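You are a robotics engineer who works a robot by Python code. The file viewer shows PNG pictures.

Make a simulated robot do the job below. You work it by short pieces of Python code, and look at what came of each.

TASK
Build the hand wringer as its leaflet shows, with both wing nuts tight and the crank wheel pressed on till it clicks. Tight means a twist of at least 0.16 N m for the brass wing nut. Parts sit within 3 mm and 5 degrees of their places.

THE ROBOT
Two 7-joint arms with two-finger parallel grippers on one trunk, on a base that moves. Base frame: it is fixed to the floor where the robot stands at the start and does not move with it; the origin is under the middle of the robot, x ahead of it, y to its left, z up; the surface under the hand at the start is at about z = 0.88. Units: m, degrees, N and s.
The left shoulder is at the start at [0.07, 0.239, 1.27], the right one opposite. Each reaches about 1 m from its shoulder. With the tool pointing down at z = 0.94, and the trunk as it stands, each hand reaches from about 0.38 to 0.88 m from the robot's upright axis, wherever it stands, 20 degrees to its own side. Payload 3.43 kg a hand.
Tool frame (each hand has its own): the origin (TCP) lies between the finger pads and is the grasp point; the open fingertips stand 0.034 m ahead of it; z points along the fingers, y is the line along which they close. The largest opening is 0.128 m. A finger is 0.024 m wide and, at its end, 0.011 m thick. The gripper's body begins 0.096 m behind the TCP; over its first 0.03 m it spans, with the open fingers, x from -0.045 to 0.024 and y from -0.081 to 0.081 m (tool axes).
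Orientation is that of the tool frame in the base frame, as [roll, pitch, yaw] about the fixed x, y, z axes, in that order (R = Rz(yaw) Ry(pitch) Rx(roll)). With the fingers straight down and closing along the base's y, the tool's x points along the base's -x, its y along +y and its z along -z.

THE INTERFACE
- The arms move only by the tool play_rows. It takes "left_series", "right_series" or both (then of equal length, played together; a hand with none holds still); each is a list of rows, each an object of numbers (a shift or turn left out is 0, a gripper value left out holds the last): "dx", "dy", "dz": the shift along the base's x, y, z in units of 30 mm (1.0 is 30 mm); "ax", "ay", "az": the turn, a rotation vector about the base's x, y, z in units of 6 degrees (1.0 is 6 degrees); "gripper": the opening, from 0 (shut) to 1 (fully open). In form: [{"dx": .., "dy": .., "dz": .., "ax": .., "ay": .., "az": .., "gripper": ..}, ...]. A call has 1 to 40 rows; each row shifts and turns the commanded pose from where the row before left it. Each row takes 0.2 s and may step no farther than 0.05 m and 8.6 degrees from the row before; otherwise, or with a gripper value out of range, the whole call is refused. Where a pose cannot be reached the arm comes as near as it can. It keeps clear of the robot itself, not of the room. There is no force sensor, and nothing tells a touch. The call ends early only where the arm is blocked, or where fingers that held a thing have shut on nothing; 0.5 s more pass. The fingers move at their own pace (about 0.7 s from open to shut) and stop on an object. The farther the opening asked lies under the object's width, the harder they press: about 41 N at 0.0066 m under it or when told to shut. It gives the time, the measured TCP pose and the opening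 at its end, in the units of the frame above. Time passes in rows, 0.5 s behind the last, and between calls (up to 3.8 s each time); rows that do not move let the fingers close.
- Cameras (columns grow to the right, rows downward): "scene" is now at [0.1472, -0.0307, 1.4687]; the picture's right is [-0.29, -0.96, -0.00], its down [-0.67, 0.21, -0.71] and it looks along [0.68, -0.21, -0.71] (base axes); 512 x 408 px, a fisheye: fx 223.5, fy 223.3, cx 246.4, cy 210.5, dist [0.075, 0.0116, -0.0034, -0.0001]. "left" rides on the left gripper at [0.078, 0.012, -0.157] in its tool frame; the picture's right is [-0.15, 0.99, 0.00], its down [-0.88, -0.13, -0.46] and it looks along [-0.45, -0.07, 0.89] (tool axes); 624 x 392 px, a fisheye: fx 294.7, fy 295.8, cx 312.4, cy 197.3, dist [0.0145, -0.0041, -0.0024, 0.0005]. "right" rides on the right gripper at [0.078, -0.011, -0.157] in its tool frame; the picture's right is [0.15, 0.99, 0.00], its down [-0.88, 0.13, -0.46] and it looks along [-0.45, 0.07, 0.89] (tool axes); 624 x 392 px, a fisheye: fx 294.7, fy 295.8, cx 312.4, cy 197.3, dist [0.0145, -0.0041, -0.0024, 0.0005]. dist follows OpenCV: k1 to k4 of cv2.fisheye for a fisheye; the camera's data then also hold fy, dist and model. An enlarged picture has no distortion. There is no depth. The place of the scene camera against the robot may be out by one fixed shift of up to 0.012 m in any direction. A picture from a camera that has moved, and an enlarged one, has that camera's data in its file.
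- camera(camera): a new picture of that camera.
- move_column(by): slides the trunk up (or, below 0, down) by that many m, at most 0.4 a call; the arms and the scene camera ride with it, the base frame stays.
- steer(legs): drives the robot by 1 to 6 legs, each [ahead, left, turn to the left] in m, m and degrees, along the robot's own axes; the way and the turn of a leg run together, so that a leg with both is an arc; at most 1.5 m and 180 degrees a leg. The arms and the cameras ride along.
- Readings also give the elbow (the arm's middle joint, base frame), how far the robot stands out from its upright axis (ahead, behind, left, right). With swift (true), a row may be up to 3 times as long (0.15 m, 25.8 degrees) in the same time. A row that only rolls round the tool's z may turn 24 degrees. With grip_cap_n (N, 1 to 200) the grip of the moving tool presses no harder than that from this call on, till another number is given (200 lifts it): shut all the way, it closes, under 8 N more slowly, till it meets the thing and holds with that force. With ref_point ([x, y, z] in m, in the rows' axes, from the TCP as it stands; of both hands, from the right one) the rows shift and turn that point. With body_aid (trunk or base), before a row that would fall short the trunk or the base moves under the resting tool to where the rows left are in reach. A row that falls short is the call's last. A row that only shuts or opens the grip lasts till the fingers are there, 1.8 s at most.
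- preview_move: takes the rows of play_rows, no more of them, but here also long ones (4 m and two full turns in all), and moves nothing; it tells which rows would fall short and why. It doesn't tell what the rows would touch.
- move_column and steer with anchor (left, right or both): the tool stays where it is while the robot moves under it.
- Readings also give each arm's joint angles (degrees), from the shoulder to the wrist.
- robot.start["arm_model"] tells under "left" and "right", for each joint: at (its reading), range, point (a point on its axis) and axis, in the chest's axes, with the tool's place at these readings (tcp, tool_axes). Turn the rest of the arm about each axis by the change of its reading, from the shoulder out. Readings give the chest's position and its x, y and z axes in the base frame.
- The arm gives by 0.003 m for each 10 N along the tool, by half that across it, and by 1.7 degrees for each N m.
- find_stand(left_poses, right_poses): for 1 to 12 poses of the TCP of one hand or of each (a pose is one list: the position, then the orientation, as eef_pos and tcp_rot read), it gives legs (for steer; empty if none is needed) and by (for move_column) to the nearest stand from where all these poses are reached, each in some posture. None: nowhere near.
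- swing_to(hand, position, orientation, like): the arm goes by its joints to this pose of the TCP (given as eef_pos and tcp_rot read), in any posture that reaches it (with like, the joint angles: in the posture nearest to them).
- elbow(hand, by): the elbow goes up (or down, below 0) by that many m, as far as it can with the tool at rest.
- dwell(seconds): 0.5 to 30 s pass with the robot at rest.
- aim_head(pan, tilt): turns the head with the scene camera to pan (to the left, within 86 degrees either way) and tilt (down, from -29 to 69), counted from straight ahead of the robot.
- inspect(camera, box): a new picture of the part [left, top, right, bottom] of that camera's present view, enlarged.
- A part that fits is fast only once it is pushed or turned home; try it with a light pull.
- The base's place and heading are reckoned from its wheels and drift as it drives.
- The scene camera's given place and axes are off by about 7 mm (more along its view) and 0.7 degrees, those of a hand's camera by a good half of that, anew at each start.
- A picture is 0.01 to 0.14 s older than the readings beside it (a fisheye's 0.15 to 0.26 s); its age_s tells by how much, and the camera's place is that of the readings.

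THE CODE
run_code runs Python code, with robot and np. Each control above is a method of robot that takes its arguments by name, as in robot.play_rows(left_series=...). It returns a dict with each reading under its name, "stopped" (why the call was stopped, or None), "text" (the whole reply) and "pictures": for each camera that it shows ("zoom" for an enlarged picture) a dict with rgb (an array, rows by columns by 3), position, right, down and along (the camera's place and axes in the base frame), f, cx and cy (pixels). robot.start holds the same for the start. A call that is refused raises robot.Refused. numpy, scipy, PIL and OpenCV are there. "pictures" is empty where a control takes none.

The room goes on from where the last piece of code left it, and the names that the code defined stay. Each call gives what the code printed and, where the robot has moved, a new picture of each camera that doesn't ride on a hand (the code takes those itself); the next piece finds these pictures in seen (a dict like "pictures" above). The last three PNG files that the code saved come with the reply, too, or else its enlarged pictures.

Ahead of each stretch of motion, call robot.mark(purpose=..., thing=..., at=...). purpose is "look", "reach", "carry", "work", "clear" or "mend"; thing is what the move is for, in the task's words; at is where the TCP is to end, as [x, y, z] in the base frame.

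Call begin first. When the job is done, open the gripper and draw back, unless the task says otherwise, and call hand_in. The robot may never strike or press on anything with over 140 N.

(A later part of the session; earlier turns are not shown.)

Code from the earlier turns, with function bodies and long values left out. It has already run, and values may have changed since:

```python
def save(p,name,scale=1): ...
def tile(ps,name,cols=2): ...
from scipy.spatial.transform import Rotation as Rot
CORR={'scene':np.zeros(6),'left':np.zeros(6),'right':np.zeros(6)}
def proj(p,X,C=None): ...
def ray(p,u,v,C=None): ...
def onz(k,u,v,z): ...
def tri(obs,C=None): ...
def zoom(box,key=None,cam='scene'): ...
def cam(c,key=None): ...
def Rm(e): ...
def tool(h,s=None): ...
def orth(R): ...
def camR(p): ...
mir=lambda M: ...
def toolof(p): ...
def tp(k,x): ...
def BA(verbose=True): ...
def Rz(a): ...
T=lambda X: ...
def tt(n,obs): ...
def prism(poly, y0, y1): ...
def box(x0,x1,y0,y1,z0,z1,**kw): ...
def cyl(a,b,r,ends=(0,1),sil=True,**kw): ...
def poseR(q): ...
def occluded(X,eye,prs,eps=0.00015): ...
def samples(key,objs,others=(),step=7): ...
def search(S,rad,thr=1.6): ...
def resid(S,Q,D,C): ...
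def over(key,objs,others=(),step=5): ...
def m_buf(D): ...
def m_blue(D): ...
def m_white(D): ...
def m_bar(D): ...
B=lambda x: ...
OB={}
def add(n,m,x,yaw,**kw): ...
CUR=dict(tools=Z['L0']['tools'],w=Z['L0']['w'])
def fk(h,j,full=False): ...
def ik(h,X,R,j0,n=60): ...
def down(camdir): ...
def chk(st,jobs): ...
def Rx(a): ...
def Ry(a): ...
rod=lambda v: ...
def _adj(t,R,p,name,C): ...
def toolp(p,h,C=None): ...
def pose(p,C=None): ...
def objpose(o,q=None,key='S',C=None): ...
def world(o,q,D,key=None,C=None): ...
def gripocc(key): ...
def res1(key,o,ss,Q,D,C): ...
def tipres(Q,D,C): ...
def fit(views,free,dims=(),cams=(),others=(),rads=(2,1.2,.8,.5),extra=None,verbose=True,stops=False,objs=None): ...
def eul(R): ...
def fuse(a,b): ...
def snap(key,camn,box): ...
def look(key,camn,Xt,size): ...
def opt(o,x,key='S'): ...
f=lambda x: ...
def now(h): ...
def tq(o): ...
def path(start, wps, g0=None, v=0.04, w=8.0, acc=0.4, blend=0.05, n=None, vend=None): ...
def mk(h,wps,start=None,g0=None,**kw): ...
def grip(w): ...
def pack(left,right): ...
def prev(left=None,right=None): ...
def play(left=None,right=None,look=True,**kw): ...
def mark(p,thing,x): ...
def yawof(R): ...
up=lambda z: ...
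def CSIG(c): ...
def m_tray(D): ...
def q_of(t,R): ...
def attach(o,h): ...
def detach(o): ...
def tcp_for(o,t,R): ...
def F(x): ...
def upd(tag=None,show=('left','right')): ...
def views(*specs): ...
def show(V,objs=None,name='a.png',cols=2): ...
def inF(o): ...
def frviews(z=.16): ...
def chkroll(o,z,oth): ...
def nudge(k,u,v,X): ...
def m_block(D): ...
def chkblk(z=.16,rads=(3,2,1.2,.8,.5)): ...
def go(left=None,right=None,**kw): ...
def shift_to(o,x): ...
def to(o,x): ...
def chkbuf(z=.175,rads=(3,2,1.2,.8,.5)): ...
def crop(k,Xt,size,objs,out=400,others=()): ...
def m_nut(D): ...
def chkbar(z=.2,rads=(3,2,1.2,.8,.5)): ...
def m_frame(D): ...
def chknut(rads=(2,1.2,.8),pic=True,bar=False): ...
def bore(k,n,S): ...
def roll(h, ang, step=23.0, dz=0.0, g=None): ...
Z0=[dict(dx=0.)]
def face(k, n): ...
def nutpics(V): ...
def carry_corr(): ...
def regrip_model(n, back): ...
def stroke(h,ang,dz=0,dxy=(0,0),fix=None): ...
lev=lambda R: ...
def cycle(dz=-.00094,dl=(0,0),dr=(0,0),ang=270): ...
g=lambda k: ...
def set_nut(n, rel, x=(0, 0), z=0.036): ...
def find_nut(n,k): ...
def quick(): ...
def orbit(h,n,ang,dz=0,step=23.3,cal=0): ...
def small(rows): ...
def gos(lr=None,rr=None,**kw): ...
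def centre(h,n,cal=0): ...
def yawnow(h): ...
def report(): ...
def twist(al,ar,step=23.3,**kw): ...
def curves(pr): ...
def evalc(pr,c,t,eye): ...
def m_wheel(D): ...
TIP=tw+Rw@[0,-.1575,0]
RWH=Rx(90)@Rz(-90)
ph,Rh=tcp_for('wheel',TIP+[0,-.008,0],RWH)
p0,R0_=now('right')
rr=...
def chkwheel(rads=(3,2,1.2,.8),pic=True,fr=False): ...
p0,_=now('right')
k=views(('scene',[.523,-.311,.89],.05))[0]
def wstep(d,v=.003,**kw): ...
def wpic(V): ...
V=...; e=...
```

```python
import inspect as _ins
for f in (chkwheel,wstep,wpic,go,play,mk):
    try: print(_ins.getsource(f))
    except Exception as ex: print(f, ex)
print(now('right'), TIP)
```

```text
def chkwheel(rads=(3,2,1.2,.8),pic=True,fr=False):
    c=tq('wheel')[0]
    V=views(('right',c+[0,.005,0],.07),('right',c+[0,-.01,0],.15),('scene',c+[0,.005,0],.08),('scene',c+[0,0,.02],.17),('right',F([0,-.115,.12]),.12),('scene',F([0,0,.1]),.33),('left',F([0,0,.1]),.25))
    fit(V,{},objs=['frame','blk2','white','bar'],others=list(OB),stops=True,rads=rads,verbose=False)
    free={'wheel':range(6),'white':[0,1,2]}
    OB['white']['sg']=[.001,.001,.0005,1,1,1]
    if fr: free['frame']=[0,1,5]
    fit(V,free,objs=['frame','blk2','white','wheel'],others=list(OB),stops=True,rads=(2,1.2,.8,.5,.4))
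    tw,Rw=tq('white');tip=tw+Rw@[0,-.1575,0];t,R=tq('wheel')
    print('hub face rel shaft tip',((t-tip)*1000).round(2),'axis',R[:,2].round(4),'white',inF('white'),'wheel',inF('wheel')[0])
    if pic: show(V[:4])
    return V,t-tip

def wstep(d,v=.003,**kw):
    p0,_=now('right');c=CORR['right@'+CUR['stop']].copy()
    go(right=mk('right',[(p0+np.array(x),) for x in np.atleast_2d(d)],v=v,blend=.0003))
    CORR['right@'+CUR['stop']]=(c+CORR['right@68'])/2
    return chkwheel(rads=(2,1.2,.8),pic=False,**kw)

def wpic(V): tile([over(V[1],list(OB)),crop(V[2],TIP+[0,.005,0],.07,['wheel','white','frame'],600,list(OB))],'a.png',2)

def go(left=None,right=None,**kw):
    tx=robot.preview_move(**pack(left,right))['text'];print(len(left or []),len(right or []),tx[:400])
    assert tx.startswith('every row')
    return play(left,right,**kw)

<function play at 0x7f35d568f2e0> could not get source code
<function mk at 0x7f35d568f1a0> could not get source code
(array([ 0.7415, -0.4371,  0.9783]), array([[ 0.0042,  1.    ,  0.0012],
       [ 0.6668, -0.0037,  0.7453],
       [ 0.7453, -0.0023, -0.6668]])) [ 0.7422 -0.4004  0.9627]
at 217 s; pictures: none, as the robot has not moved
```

```python
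V,e=chkwheel(rads=(2,1.2,.8),pic=False,fr=True)
print(tq('frame')[0], now('right')[0])
wpic(V)
```

```text
n 4027 med 0.47
wheel [ 0.0131 -0.0001  0.0375] [-0.29  0.1  -0.22] sd [0.12 0.07 0.23 0.1  0.11 0.15]
white [ 0.7423 -0.2432  0.9624] [ -0.1   -0.32 -14.85] sd [0.17 0.2  0.2 ]
frame [ 0.7428 -0.2442  0.9003] [  0.     0.   -14.81] sd [0.22 0.17 0.09]
left@70 [ 0.5  1.7 -0.1  0.3 -0.1  0.6] sd [0.9 0.7 1.2 1.8 1.8 1.8]
right@70 [ 1.6 -0.3 -0.2 -0.4 -1.3  0.5] sd [0.2 0.2 0.1 1.2 1.  1.7]
scene@70 [-0.1  1.6 -0.4 -1.2 -0.3  2.3] sd [1.1 1.2 1.1 1.4 1.9 1.7]
hub face rel shaft tip [-0.74  0.27  0.39] axis [-0.0002 -1.     -0.0053] white (array([-0.6,  1. , 62. ]), array([-0.1 , -0.32, -0.04])) wheel [  -1.4 -156.3   62.7]
[ 0.7428 -0.2442  0.9003] [ 0.7412 -0.4371  0.9783]
at 217 s; pictures: a.png
```

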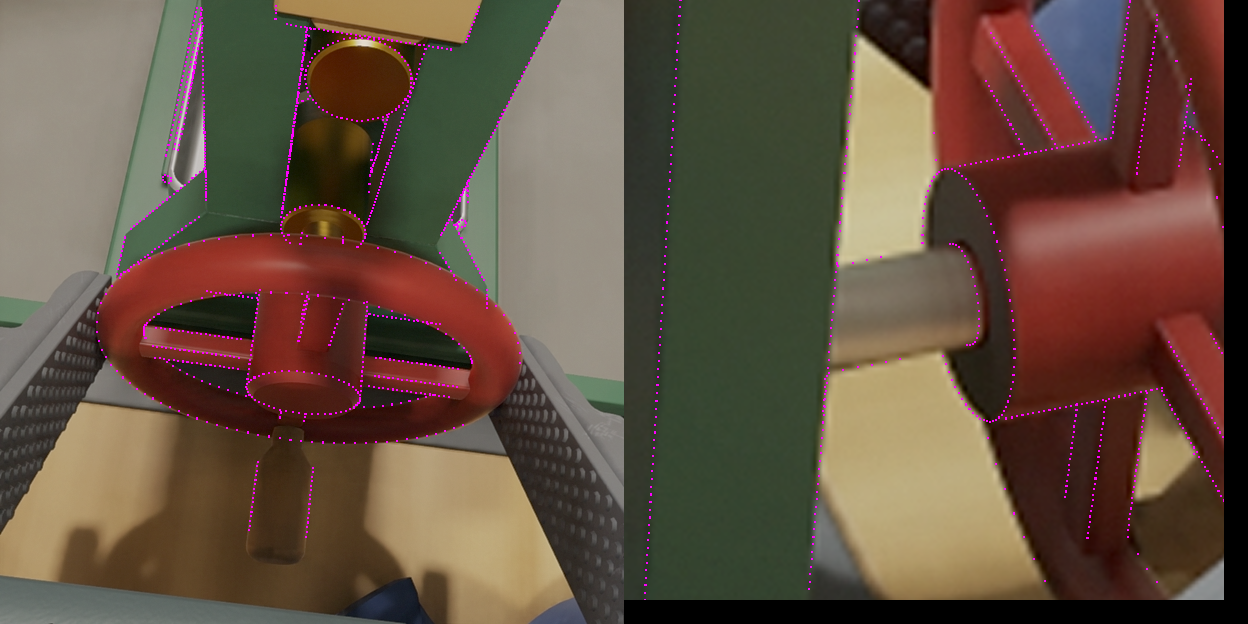

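```python
V2=views(('scene',TIP,.045))
tile([crop(V2[0],TIP,.03,[],900,[]),crop(V2[0],TIP,.03,['wheel','white'],900,list(OB))],'a.png',2)
print(OB['wheel'].keys()); print(OB['wheel'].get('prims'))
```

```text
dict_keys(['m', 'q', 'held', 'R0', 'sg'])
None
at 217 s; pictures: a.png
```

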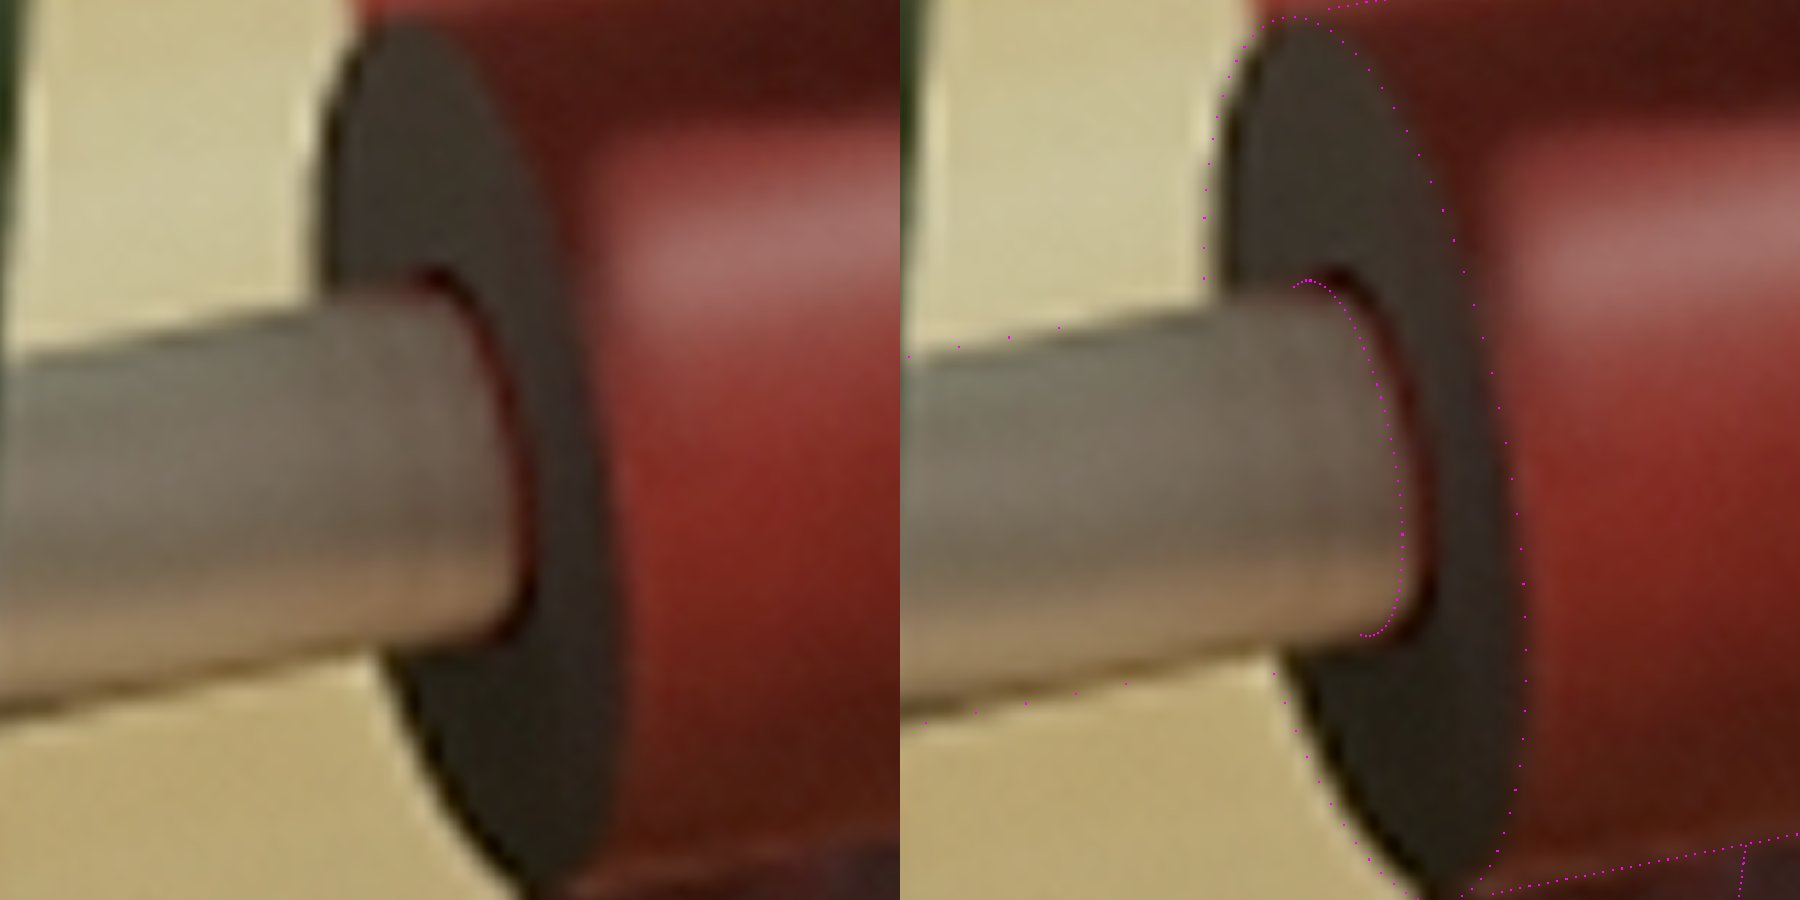

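```python
p0=now('right')[0]
mark('carry','crank wheel',p0+[.0005,.018,-.0004])
V,e=wstep([[.0005,.0003,-.0004],[.0005,.004,-.0004]],v=.005,fr=True)
print(now('right')[0]-p0)
wpic(V)
```

```text
0 3 every row is in reach
t 217.9 stopped: None chest [0.0542, -0.1514, 1.2721]
stop 71 right cam: [ 0.7406 -0.4331  0.9764] [-179.77  -48.15   89.37] read: [ 0.7414 -0.4346  0.9779] [-179.7   -48.2    89.43] w 0.109 [83.7, 54.5, -100.9, 77.2, -39.2, 61.8, -87.5]
n 4062 med 0.47
wheel [ 0.0132 -0.0002  0.0372] [-0.27  0.13 -0.23] sd [0.12 0.07 0.23 0.1  0.1  0.15]
white [ 0.7423 -0.2432  0.9624] [ -0.1   -0.32 -14.85] sd [0.18 0.2  0.21]
frame [ 0.7429 -0.2442  0.9003] [  0.     0.   -14.81] sd [0.22 0.17 0.09]
left@71 [ 0.2  2.1  0.1 -0.3 -0.3  0.8] sd [0.9 0.7 1.2 1.8 1.8 1.8]
right@71 [ 1.1 -0.8  0.5 -0.3 -1.   0.2] sd [0.2 0.2 0.1 1.2 1.  1.8]
scene@71 [-0.2  1.6 -0.4 -1.3 -0.3  2.4] sd [1.1 1.2 1.1 1.3 1.9 1.7]
hub face rel shaft tip [ 0.4   2.9  -0.01] axis [-0.0028 -1.     -0.0059] white (array([-0.6,  1. , 62.1]), array([-0.1 , -0.32, -0.04])) wheel [  -0.3 -153.6   62.4]
[ 0.0011  0.0028 -0.0007]
at 218 s; pictures: scene, a.png
```

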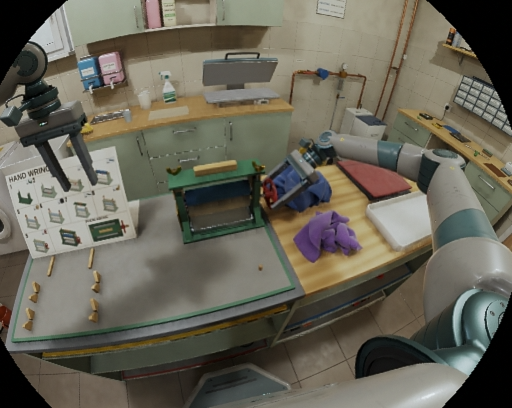

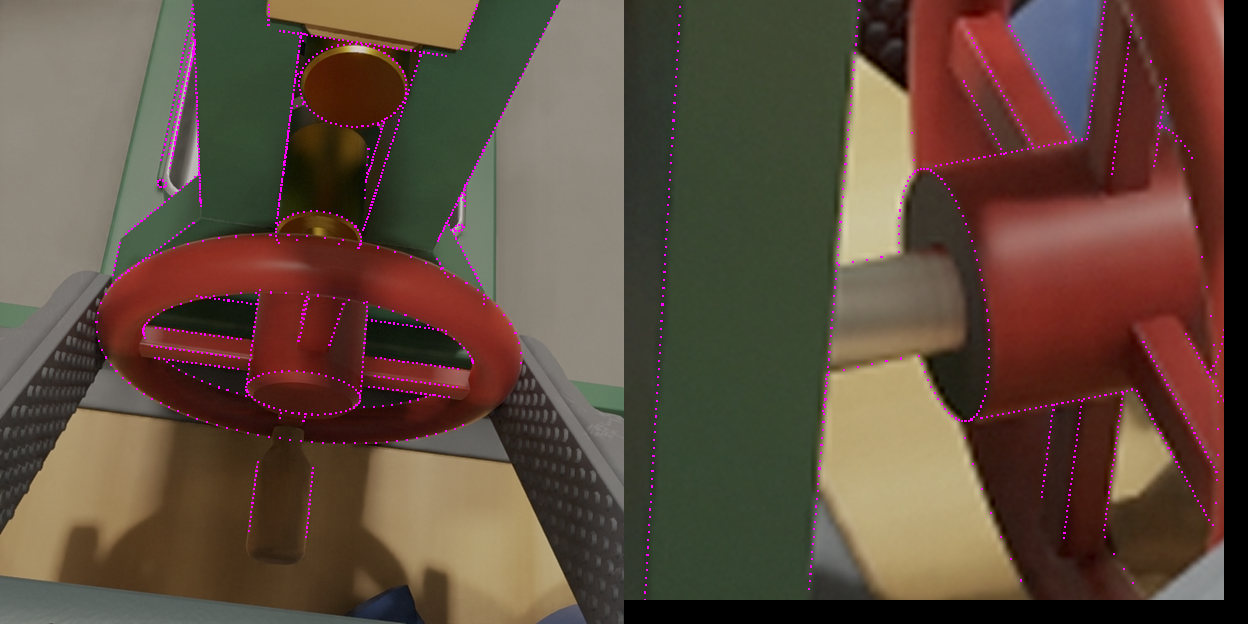

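```python
p0=now('right')[0]
mark('carry','crank wheel',p0+[-.0002,.015,0])
V,e=wstep([-.0002,.015,0.0],v=.012,fr=True)
print(now('right')[0]-p0)
wpic(V)
```

```text
0 4 every row is in reach
t 219.3 stopped: None chest [0.0539, -0.1516, 1.2721]
stop 72 right cam: [ 0.7406 -0.4197  0.9771] [-179.73  -48.22   89.41] read: [ 0.7405 -0.4196  0.9775] [-179.7   -48.3    89.43] w 0.109 [83.6, 53.9, -100.9, 78.7, -39.8, 60.2, -86.0]
n 3914 med 0.45
wheel [ 0.0129 -0.0001  0.0376] [-0.23  0.25 -0.24] sd [0.12 0.07 0.22 0.1  0.1  0.15]
white [ 0.7422 -0.2435  0.9623] [ -0.1   -0.32 -14.85] sd [0.18 0.23 0.24]
frame [ 0.7428 -0.2442  0.9003] [  0.     0.   -14.83] sd [0.22 0.16 0.1 ]
left@72 [ 0.3  2.   0.1  0.3 -0.3  0.5] sd [1.  0.7 1.2 1.9 1.9 1.9]
right@72 [ 1.3 -0.1 -0.1 -2.1  0.2  2. ] sd [0.2 0.2 0.1 1.1 1.  2. ]
scene@72 [ 0.4  2.5 -0.5 -2.   0.1  1.5] sd [1.2 1.2 1.1 1.4 1.9 1.9]
hub face rel shaft tip [ 0.01 18.2  -0.84] axis [-0.001  -1.     -0.0074] white (array([-0.5,  0.7, 62. ]), array([-0.1 , -0.32, -0.03])) wheel [  -0.6 -138.6   61.4]
[-0.0004  0.0149 -0.0004]
at 219 s; pictures: scene, a.png
```

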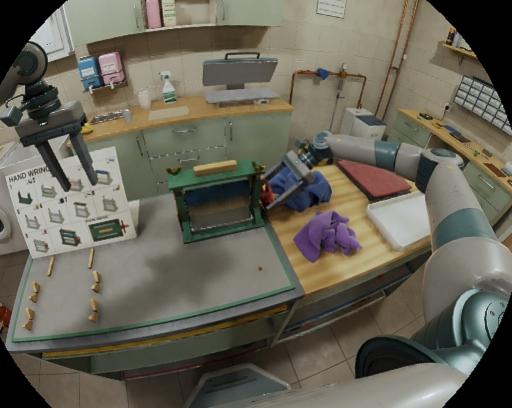

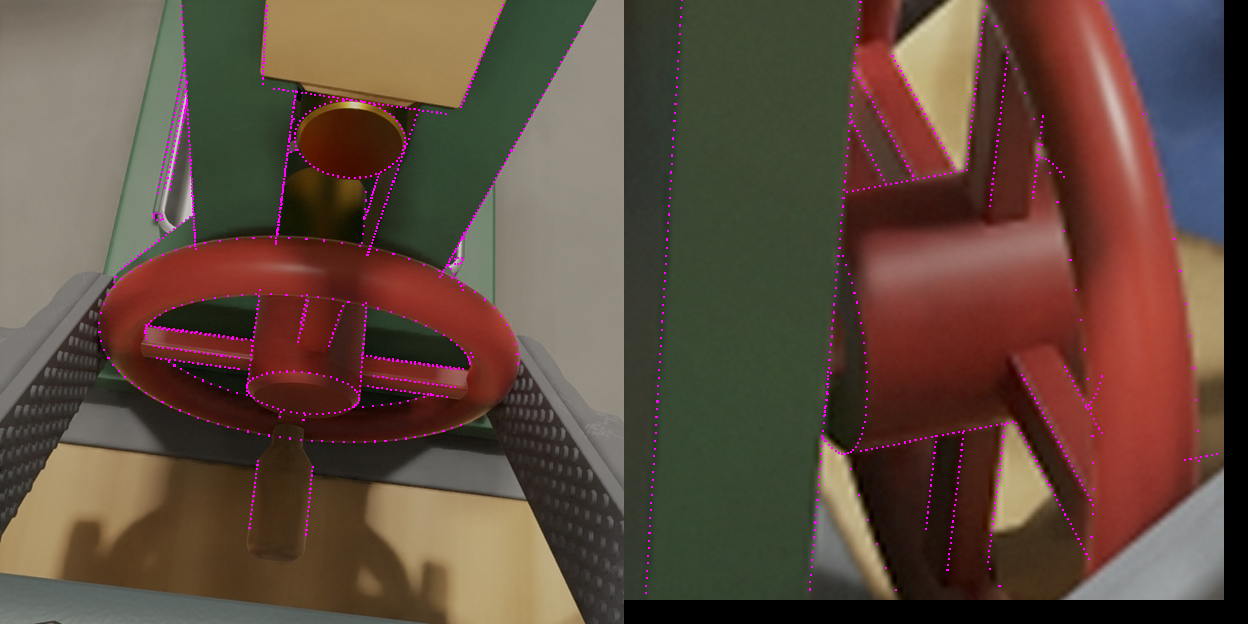

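```python
P72=now('right')[0].copy()
mark('work','crank wheel',P72+[0,.005,0])
V,e=wstep([0,.005,0.0003],v=.006,fr=True)
print(now('right')[0]-P72)
wpic(V)
```

```text
0 3 every row is in reach
t 220.1 stopped: None chest [0.0537, -0.152, 1.2721]
stop 73 right cam: [ 0.7395 -0.4164  0.9778] [-179.51  -47.95   89.22] read: [ 0.7399 -0.4156  0.9794] [-179.8   -48.     89.33] w 0.109 [83.8, 53.7, -101.0, 79.0, -40.1, 60.0, -85.4]
n 3805 med 0.47
wheel [ 0.013  -0.0001  0.0374] [-0.2   0.18 -0.21] sd [0.12 0.07 0.22 0.1  0.1  0.15]
white [ 0.7423 -0.2435  0.9623] [ -0.1   -0.32 -14.85] sd [0.19 0.23 0.24]
frame [ 0.7429 -0.2442  0.9003] [  0.     0.   -14.86] sd [0.22 0.16 0.1 ]
left@73 [0.7 2.9 0.1 0.  0.6 0.6] sd [1.  0.7 1.2 1.9 1.8 1.9]
right@73 [ 2.  -0.9 -1.2  1.4 -1.7  2.8] sd [0.2 0.2 0.1 1.5 1.1 2.1]
scene@73 [ 0.7  2.4 -0.8 -2.  -0.   1.8] sd [1.2 1.2 1.1 1.4 1.9 1.9]
hub face rel shaft tip [ 0.   21.07 -0.47] axis [-0.0025 -1.     -0.0052] white (array([-0.6,  0.7, 62. ]), array([-0.1 , -0.32,  0.01])) wheel [  -0.6 -135.7   61.8]
[0.     0.003  0.0001]
at 220 s; pictures: scene, a.png
```

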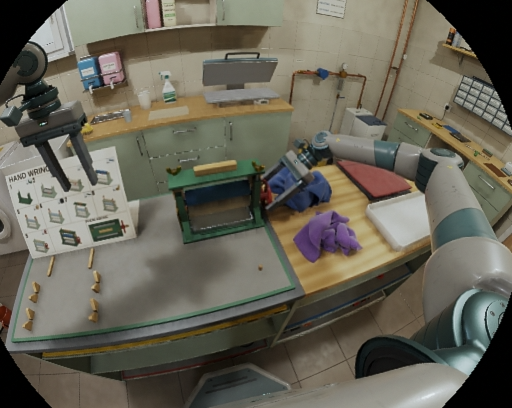

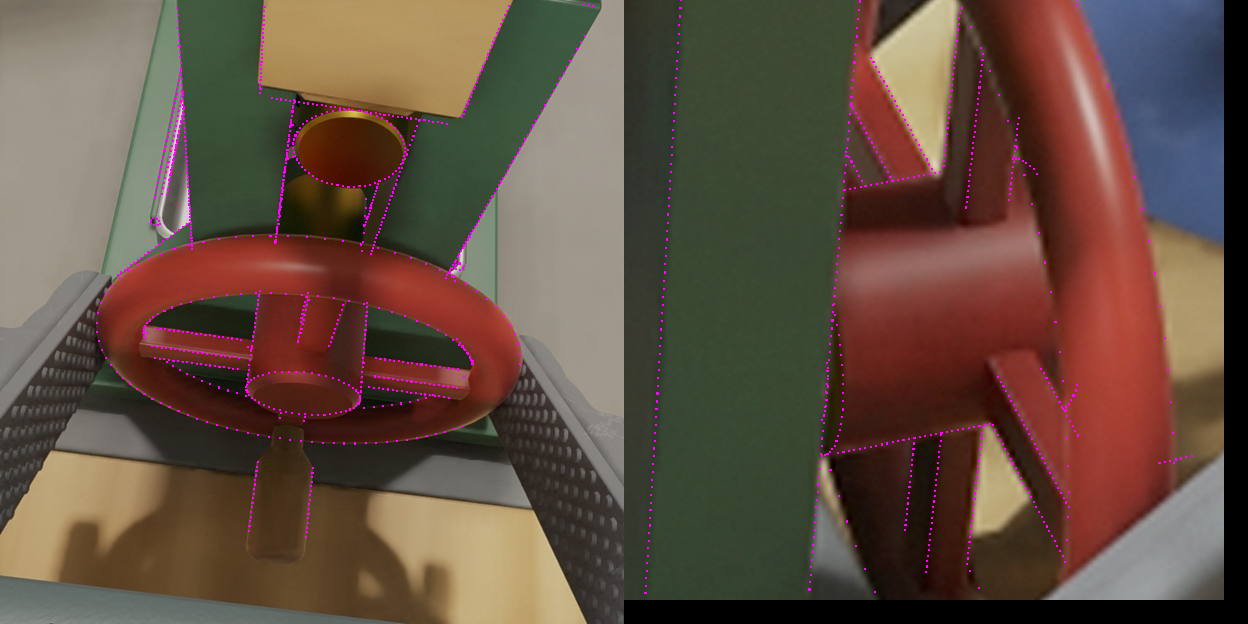

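```python
P73=now('right')[0].copy()
mark('work','crank wheel',P73+[0,.001,0])
V,e=wstep([0,.004,0.0],v=.006,fr=True)
print(now('right')[0]-P73)
wpic(V)
```

```text
0 3 every row is in reach
t 220.9 stopped: None chest [0.0538, -0.1546, 1.2715]
stop 74 right cam: [ 0.7396 -0.4163  0.9778] [-179.56  -47.97   89.25] read: [ 0.7399 -0.4156  0.9794] [-179.9   -48.1    89.43] w 0.109 [83.8, 53.7, -100.9, 79.1, -40.2, 59.9, -85.2]
n 3755 med 0.47
wheel [ 0.013  -0.0001  0.0373] [-0.22 -0.11 -0.23] sd [0.12 0.07 0.23 0.1  0.1  0.15]
white [ 0.7423 -0.2434  0.9623] [ -0.1   -0.32 -14.85] sd [0.2  0.23 0.24]
frame [ 0.7428 -0.2442  0.9003] [  0.     0.   -14.83] sd [0.23 0.16 0.1 ]
left@74 [0.8 2.4 0.6 0.  0.2 0.3] sd [1.  0.7 1.2 1.9 1.9 1.9]
right@74 [ 2.1 -0.2 -0.8  0.3 -0.6  2.3] sd [0.2 0.2 0.1 1.5 1.1 2.1]
scene@74 [ 0.4  2.7 -0.3 -2.   0.3  1.9] sd [1.2 1.2 1.1 1.4 1.9 1.9]
hub face rel shaft tip [-0.06 21.73 -0.02] axis [-0.0025 -1.      0.0003] white (array([-0.5,  0.7, 62. ]), array([-0.1 , -0.32, -0.02])) wheel [  -0.7 -135.1   62.2]
[-0.0001  0.0007  0.0005]
at 221 s; pictures: scene, a.png
```

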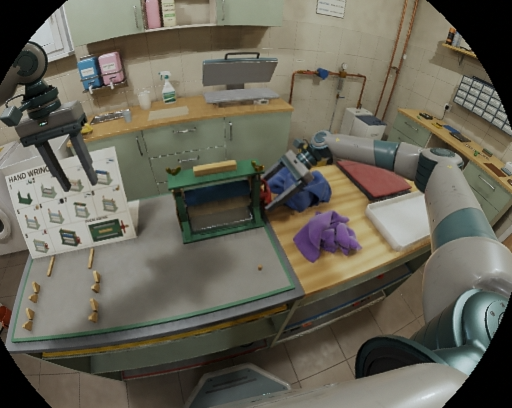

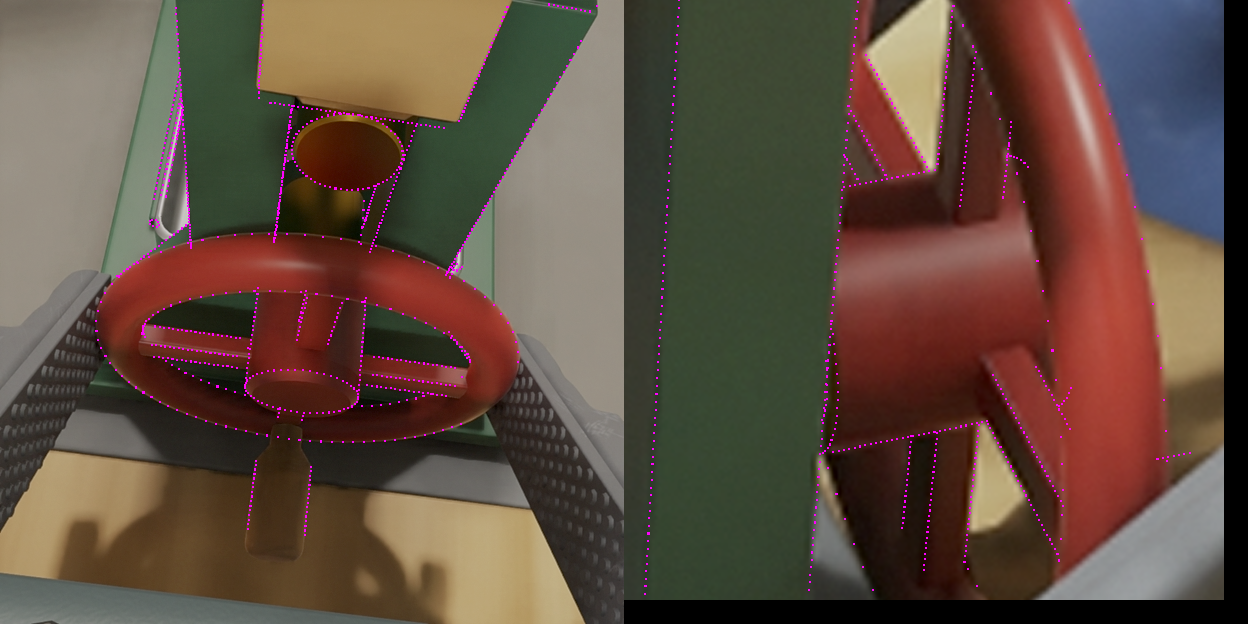

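```python
P74=now('right')[0].copy()
mark('work','crank wheel',P74)
V,e=wstep([0,.003,0.0],v=.006,fr=True)
print(now('right')[0]-P74)
wpic(V)
```

```text
0 3 every row is in reach
t 221.6 stopped: None chest [0.0544, -0.1541, 1.2712]
stop 75 right cam: [ 0.7393 -0.4157  0.9774] [-179.68  -47.86   89.31] read: [ 0.74   -0.4155  0.9795] [-179.9   -48.     89.53] w 0.109 [84.0, 53.6, -101.0, 79.3, -40.5, 59.8, -84.9]
n 3749 med 0.47
wheel [ 0.013  -0.0001  0.0373] [-0.21 -0.01 -0.21] sd [0.12 0.07 0.23 0.1  0.1  0.15]
white [ 0.7422 -0.2435  0.9623] [ -0.1   -0.32 -14.85] sd [0.2  0.23 0.24]
frame [ 0.7428 -0.2442  0.9003] [  0.     0.   -14.81] sd [0.23 0.16 0.1 ]
left@75 [0.7 2.4 0.6 0.3 0.3 0.3] sd [1.  0.7 1.2 1.9 1.9 1.9]
right@75 [ 2.1 -0.6 -0.6  0.8  0.2  2.1] sd [0.2 0.2 0.1 1.6 1.1 2.1]
scene@75 [ 0.2  2.6 -0.3 -2.   0.1  1.9] sd [1.2 1.2 1.1 1.4 1.9 1.9]
hub face rel shaft tip [-0.02 21.75 -0.03] axis [-0.0023 -1.      0.0001] white (array([-0.5,  0.7, 62. ]), array([-0.1 , -0.32, -0.04])) wheel [  -0.7 -135.    62.2]
[ 0.  0. -0.]
at 222 s; pictures: scene, a.png
```

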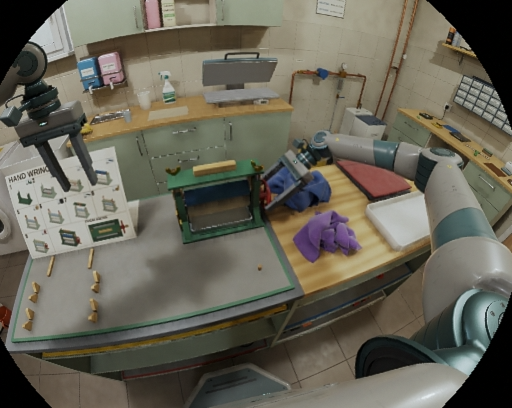

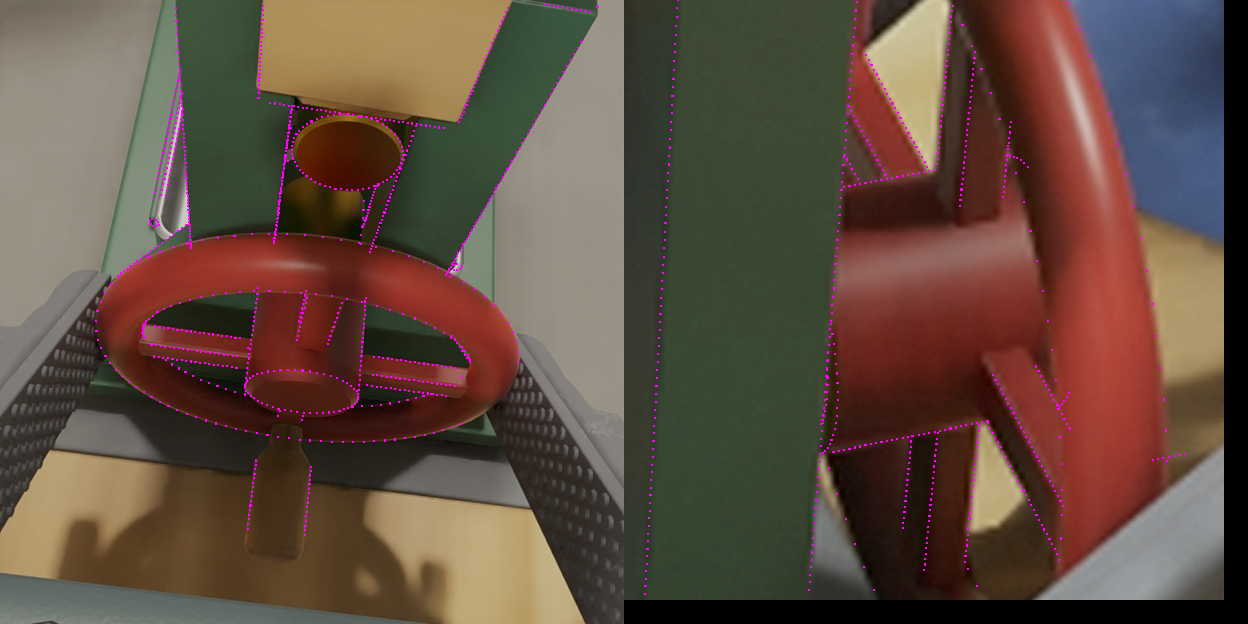

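```python
P75=now('right')[0].copy()
mark('work','crank wheel',P75)
V,e=wstep([0,-.012,0.0],v=.012,fr=True)
print(now('right')[0]-P75)
wpic(V)
```

```text
0 4 every row is in reach
t 222.7 stopped: None chest [0.0527, -0.1522, 1.2717]
stop 76 right cam: [ 0.7409 -0.4158  0.9768] [-179.63  -48.11   89.27] read: [ 0.74   -0.4156  0.9794] [-179.7   -48.2    89.33] w 0.109 [83.5, 53.8, -100.6, 78.8, -40.1, 60.3, -85.5]
n 3753 med 0.47
wheel [ 0.0131 -0.0001  0.0372] [-0.2  -0.1  -0.21] sd [0.12 0.07 0.23 0.1  0.1  0.15]
white [ 0.7423 -0.2434  0.9623] [ -0.1   -0.32 -14.85] sd [0.2  0.23 0.24]
frame [ 0.7428 -0.2442  0.9003] [  0.     0.   -14.85] sd [0.23 0.16 0.1 ]
left@76 [0.8 1.9 0.3 0.4 0.6 1. ] sd [1.  0.7 1.2 1.9 1.9 1.9]
right@76 [ 1.4 -0.3 -0.4 -0.9 -0.4  1.8] sd [0.2 0.2 0.2 1.6 1.1 2.1]
scene@76 [ 0.2  1.2 -0.4 -0.9  0.1  1.4] sd [1.2 1.2 1.1 1.4 1.9 1.9]
hub face rel shaft tip [-0.03 21.7  -0.01] axis [-0.003  -1.     -0.0007] white (array([-0.6,  0.8, 62. ]), array([-0.1 , -0.32, -0.01])) wheel [  -0.7 -135.    62.3]
[ 0.      0.     -0.0001]
at 223 s; pictures: scene, a.png
```

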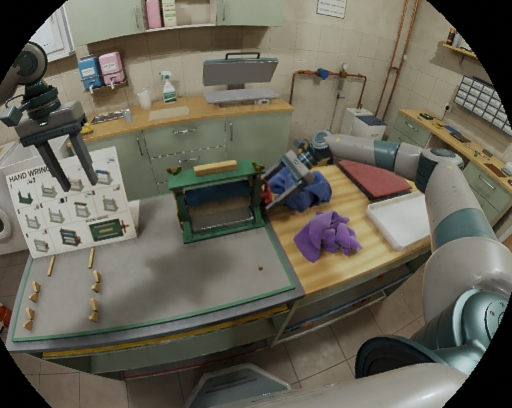

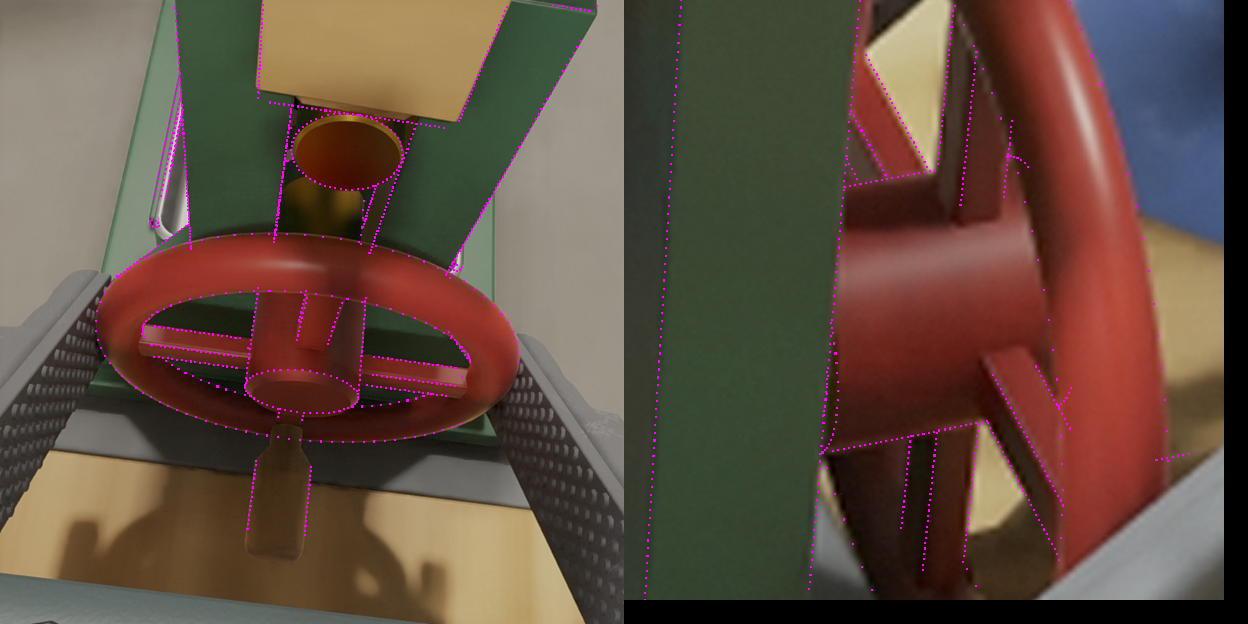

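```python
P76=now('right')[0].copy()
mark('work','crank wheel',P76)
V,e=wstep([0,-.002,0.0],v=.006,fr=True)
print(now('right')[0]-P76)
```

```text
0 2 every row is in reach
t 223.3 stopped: None chest [0.0531, -0.152, 1.2717]
stop 77 right cam: [ 0.7409 -0.4159  0.9768] [-179.65  -48.21   89.29] read: [ 0.7401 -0.4156  0.9794] [-179.8   -48.3    89.43] w 0.109 [83.4, 53.8, -100.5, 78.7, -40.0, 60.3, -85.6]
n 3739 med 0.45
wheel [ 0.013  -0.0001  0.0373] [-0.21 -0.29 -0.23] sd [0.12 0.07 0.23 0.1  0.1  0.15]
white [ 0.7423 -0.2434  0.9623] [ -0.1   -0.32 -14.85] sd [0.2  0.23 0.24]
frame [ 0.7428 -0.2441  0.9003] [  0.     0.   -14.86] sd [0.23 0.17 0.1 ]
left@77 [0.7 2.1 0.4 0.1 0.6 0.6] sd [1.  0.7 1.2 1.9 1.9 1.9]
right@77 [ 1.4 -0.4 -0.4  0.6  0.2  2.2] sd [0.2 0.2 0.2 1.6 1.1 2.1]
scene@77 [ 0.1  1.9 -0.2 -1.1 -0.   1.8] sd [1.2 1.2 1.1 1.4 1.9 1.9]
hub face rel shaft tip [ 0.02 21.71 -0.1 ] axis [-0.0021 -1.     -0.0006] white (array([-0.5,  0.7, 62. ]), array([-0.1 , -0.32,  0.01])) wheel [  -0.5 -135.1   62.2]
[ 0.0001 -0.0001 -0.    ]
at 223 s; pictures: scene, 1156_zoom.png, 1157_zoom.png, 1158_zoom.png
```

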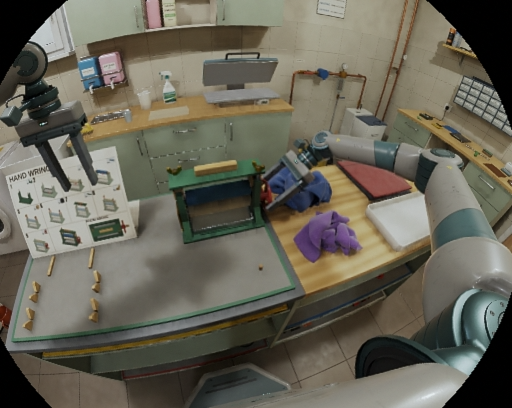

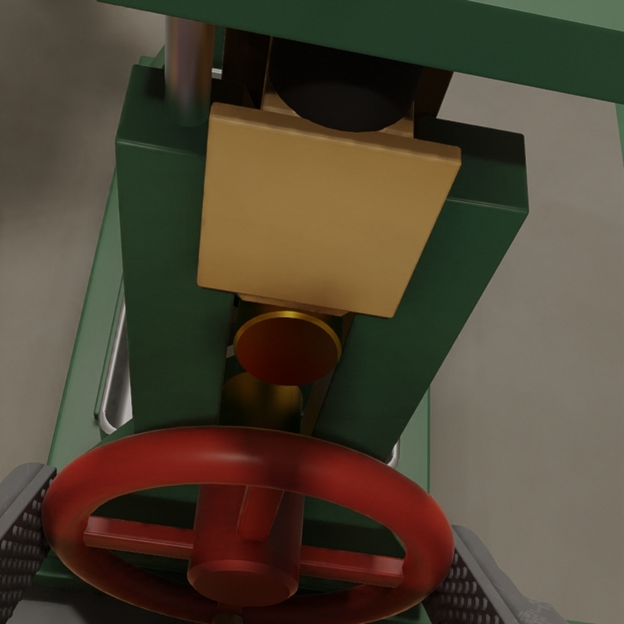

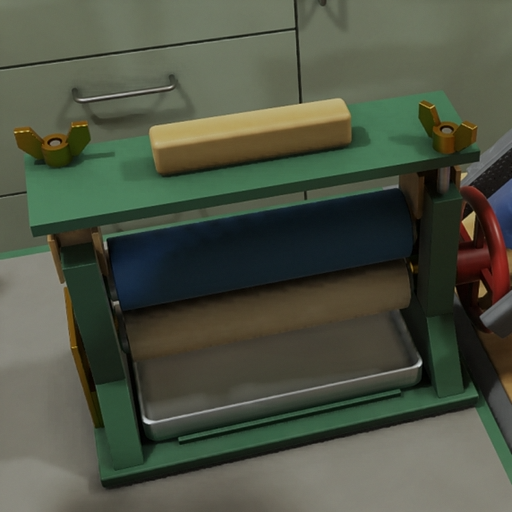

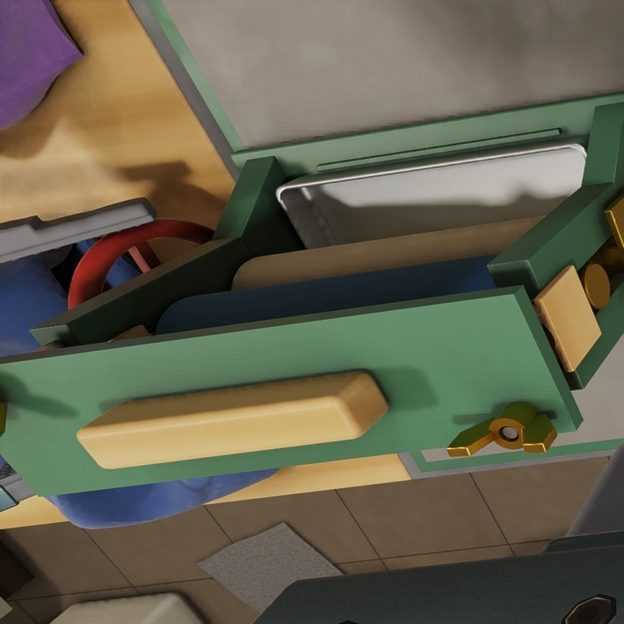

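```python
p0,R0_=now('right')
pe=p0-R0_[:,2]*.10+np.array([-.02,-.01,.06])
mark('clear','crank wheel',pe)
detach('wheel')
r1=mk('right',[(p0+[0,.004,0],)],v=.02,n=1)
r2=mk('right',[(p0-R0_[:,2]*.06,),(pe,)],v=.15,blend=.02)
print(r1,grip(.128),r2)
rows=r1+grip(.128)+[{k:v for k,v in r.items() if k!='gripper'} for r in r2]
print(robot.preview_move(**pack(None,rows))['text'][:300])
```

```text
[{'dx': 0.016962266176658185, 'dy': 0.0645186626312145, 'dz': 0.0, 'ax': 0.0, 'ay': 0.0, 'az': 0.0, 'gripper': 0.0}, {'dx': 0.016939649821755633, 'dy': 0.06443263774770491, 'dz': 0.0, 'ax': 0.0, 'ay': 0.0, 'az': 0.0, 'gripper': 0.0}] [{'gripper': 1.0}] [{'dx': -0.1279475716242181, 'dy': -0.48247104137235397, 'dz': 0.4449431784813089, 'ax': 0.0, 'ay': 0.0, 'az': 0.0, 'gripper': 0.0}, {'dx': -0.4476508765339708, 'dy': -1.178854434039151, 'dz': 1.4514996860206408, 'ax': 0.0, 'ay': 0.0, 'az': 0.0, 'gripper': 0.0}, {'dx': -0.5900740479826576, 'dy': -0.6683224016043907, 'dz': 1.7302868023987727, 'ax': 0.0, 'ay': 0.0, 'az': 0.0, 'gripper': 0.0}, {'dx': -0.2016573264389395, 'dy': -0.22833850584074114, 'dz': 0.5913116818840066, 'ax': 0.0, 'ay': 0.0, 'az': 0.0, 'gripper': 0.0}]
every row is in reach
at 223 s; pictures: scene
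```

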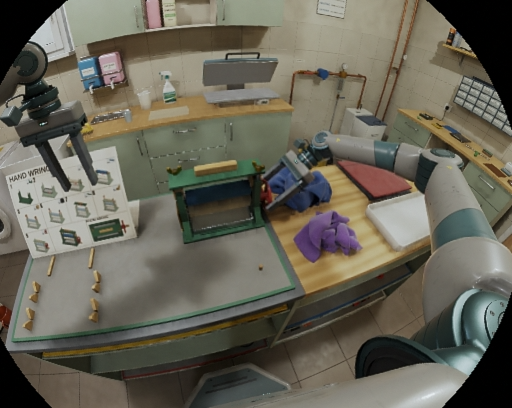

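```python
rows=r1+Z0+grip(.128)+[dict(r,gripper=1.0) for r in r2]
go(right=rows)
V=views(('right',F([0,-.14,.062]),.16),('right',F([0,-.115,.16]),.16),('scene',F([0,-.14,.07]),.17),('scene',F([0,0,.1]),.36),('left',F([0,0,.1]),.3),('left',F([0,.115,.12]),.2))
tile([V_['rgb'] if isinstance(V_,dict) else over(V_,[]) for V_ in V],'a.png',3)
```

```text
0 8 every row is in reach
Traceback (most recent call last):
  File "code107", line 2, in <module>
    go(right=rows)
    ~~^^^^^^^^^^^^
  File "code44", line 5, in go
    return play(left,right,**kw)
Refused: row 6 steps farther than a row can; nothing moved
at 223 s; pictures: scene
```

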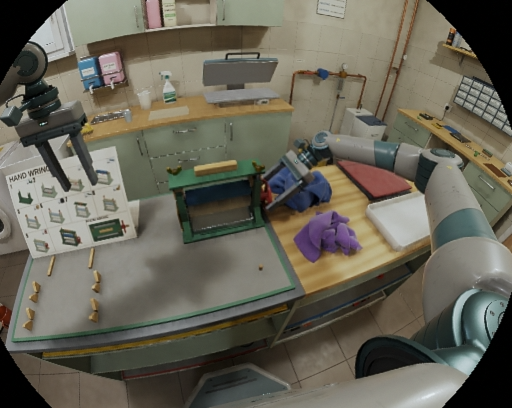

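```python
r2=mk('right',[(p0-R0_[:,2]*.06,),(pe,)],v=.035,blend=.02)
rows=r1+Z0+grip(.128)+[dict(r,gripper=1.0) for r in r2]
go(right=rows)
V=views(('right',F([0,-.14,.062]),.16),('right',F([0,-.115,.16]),.16),('scene',F([0,-.14,.07]),.17),('scene',F([0,0,.1]),.36),('left',F([0,0,.1]),.3),('left',F([0,.115,.12]),.2))
tile([over(V_,[]) for V_ in V],'a.png',3)
```

```text
0 11 every row is in reach
t 226.3 stopped: None chest [0.0538, -0.1519, 1.2725]
stop 78 right cam: [ 0.7212 -0.5019  1.1045] [-179.66  -48.34   89.25] read: [ 0.7211 -0.5014  1.1059] [-179.7   -48.4    89.33] w 0.1278 [94.8, 61.8, -99.0, 77.9, -38.9, 75.4, -82.5]
at 226 s; pictures: scene, a.png
```

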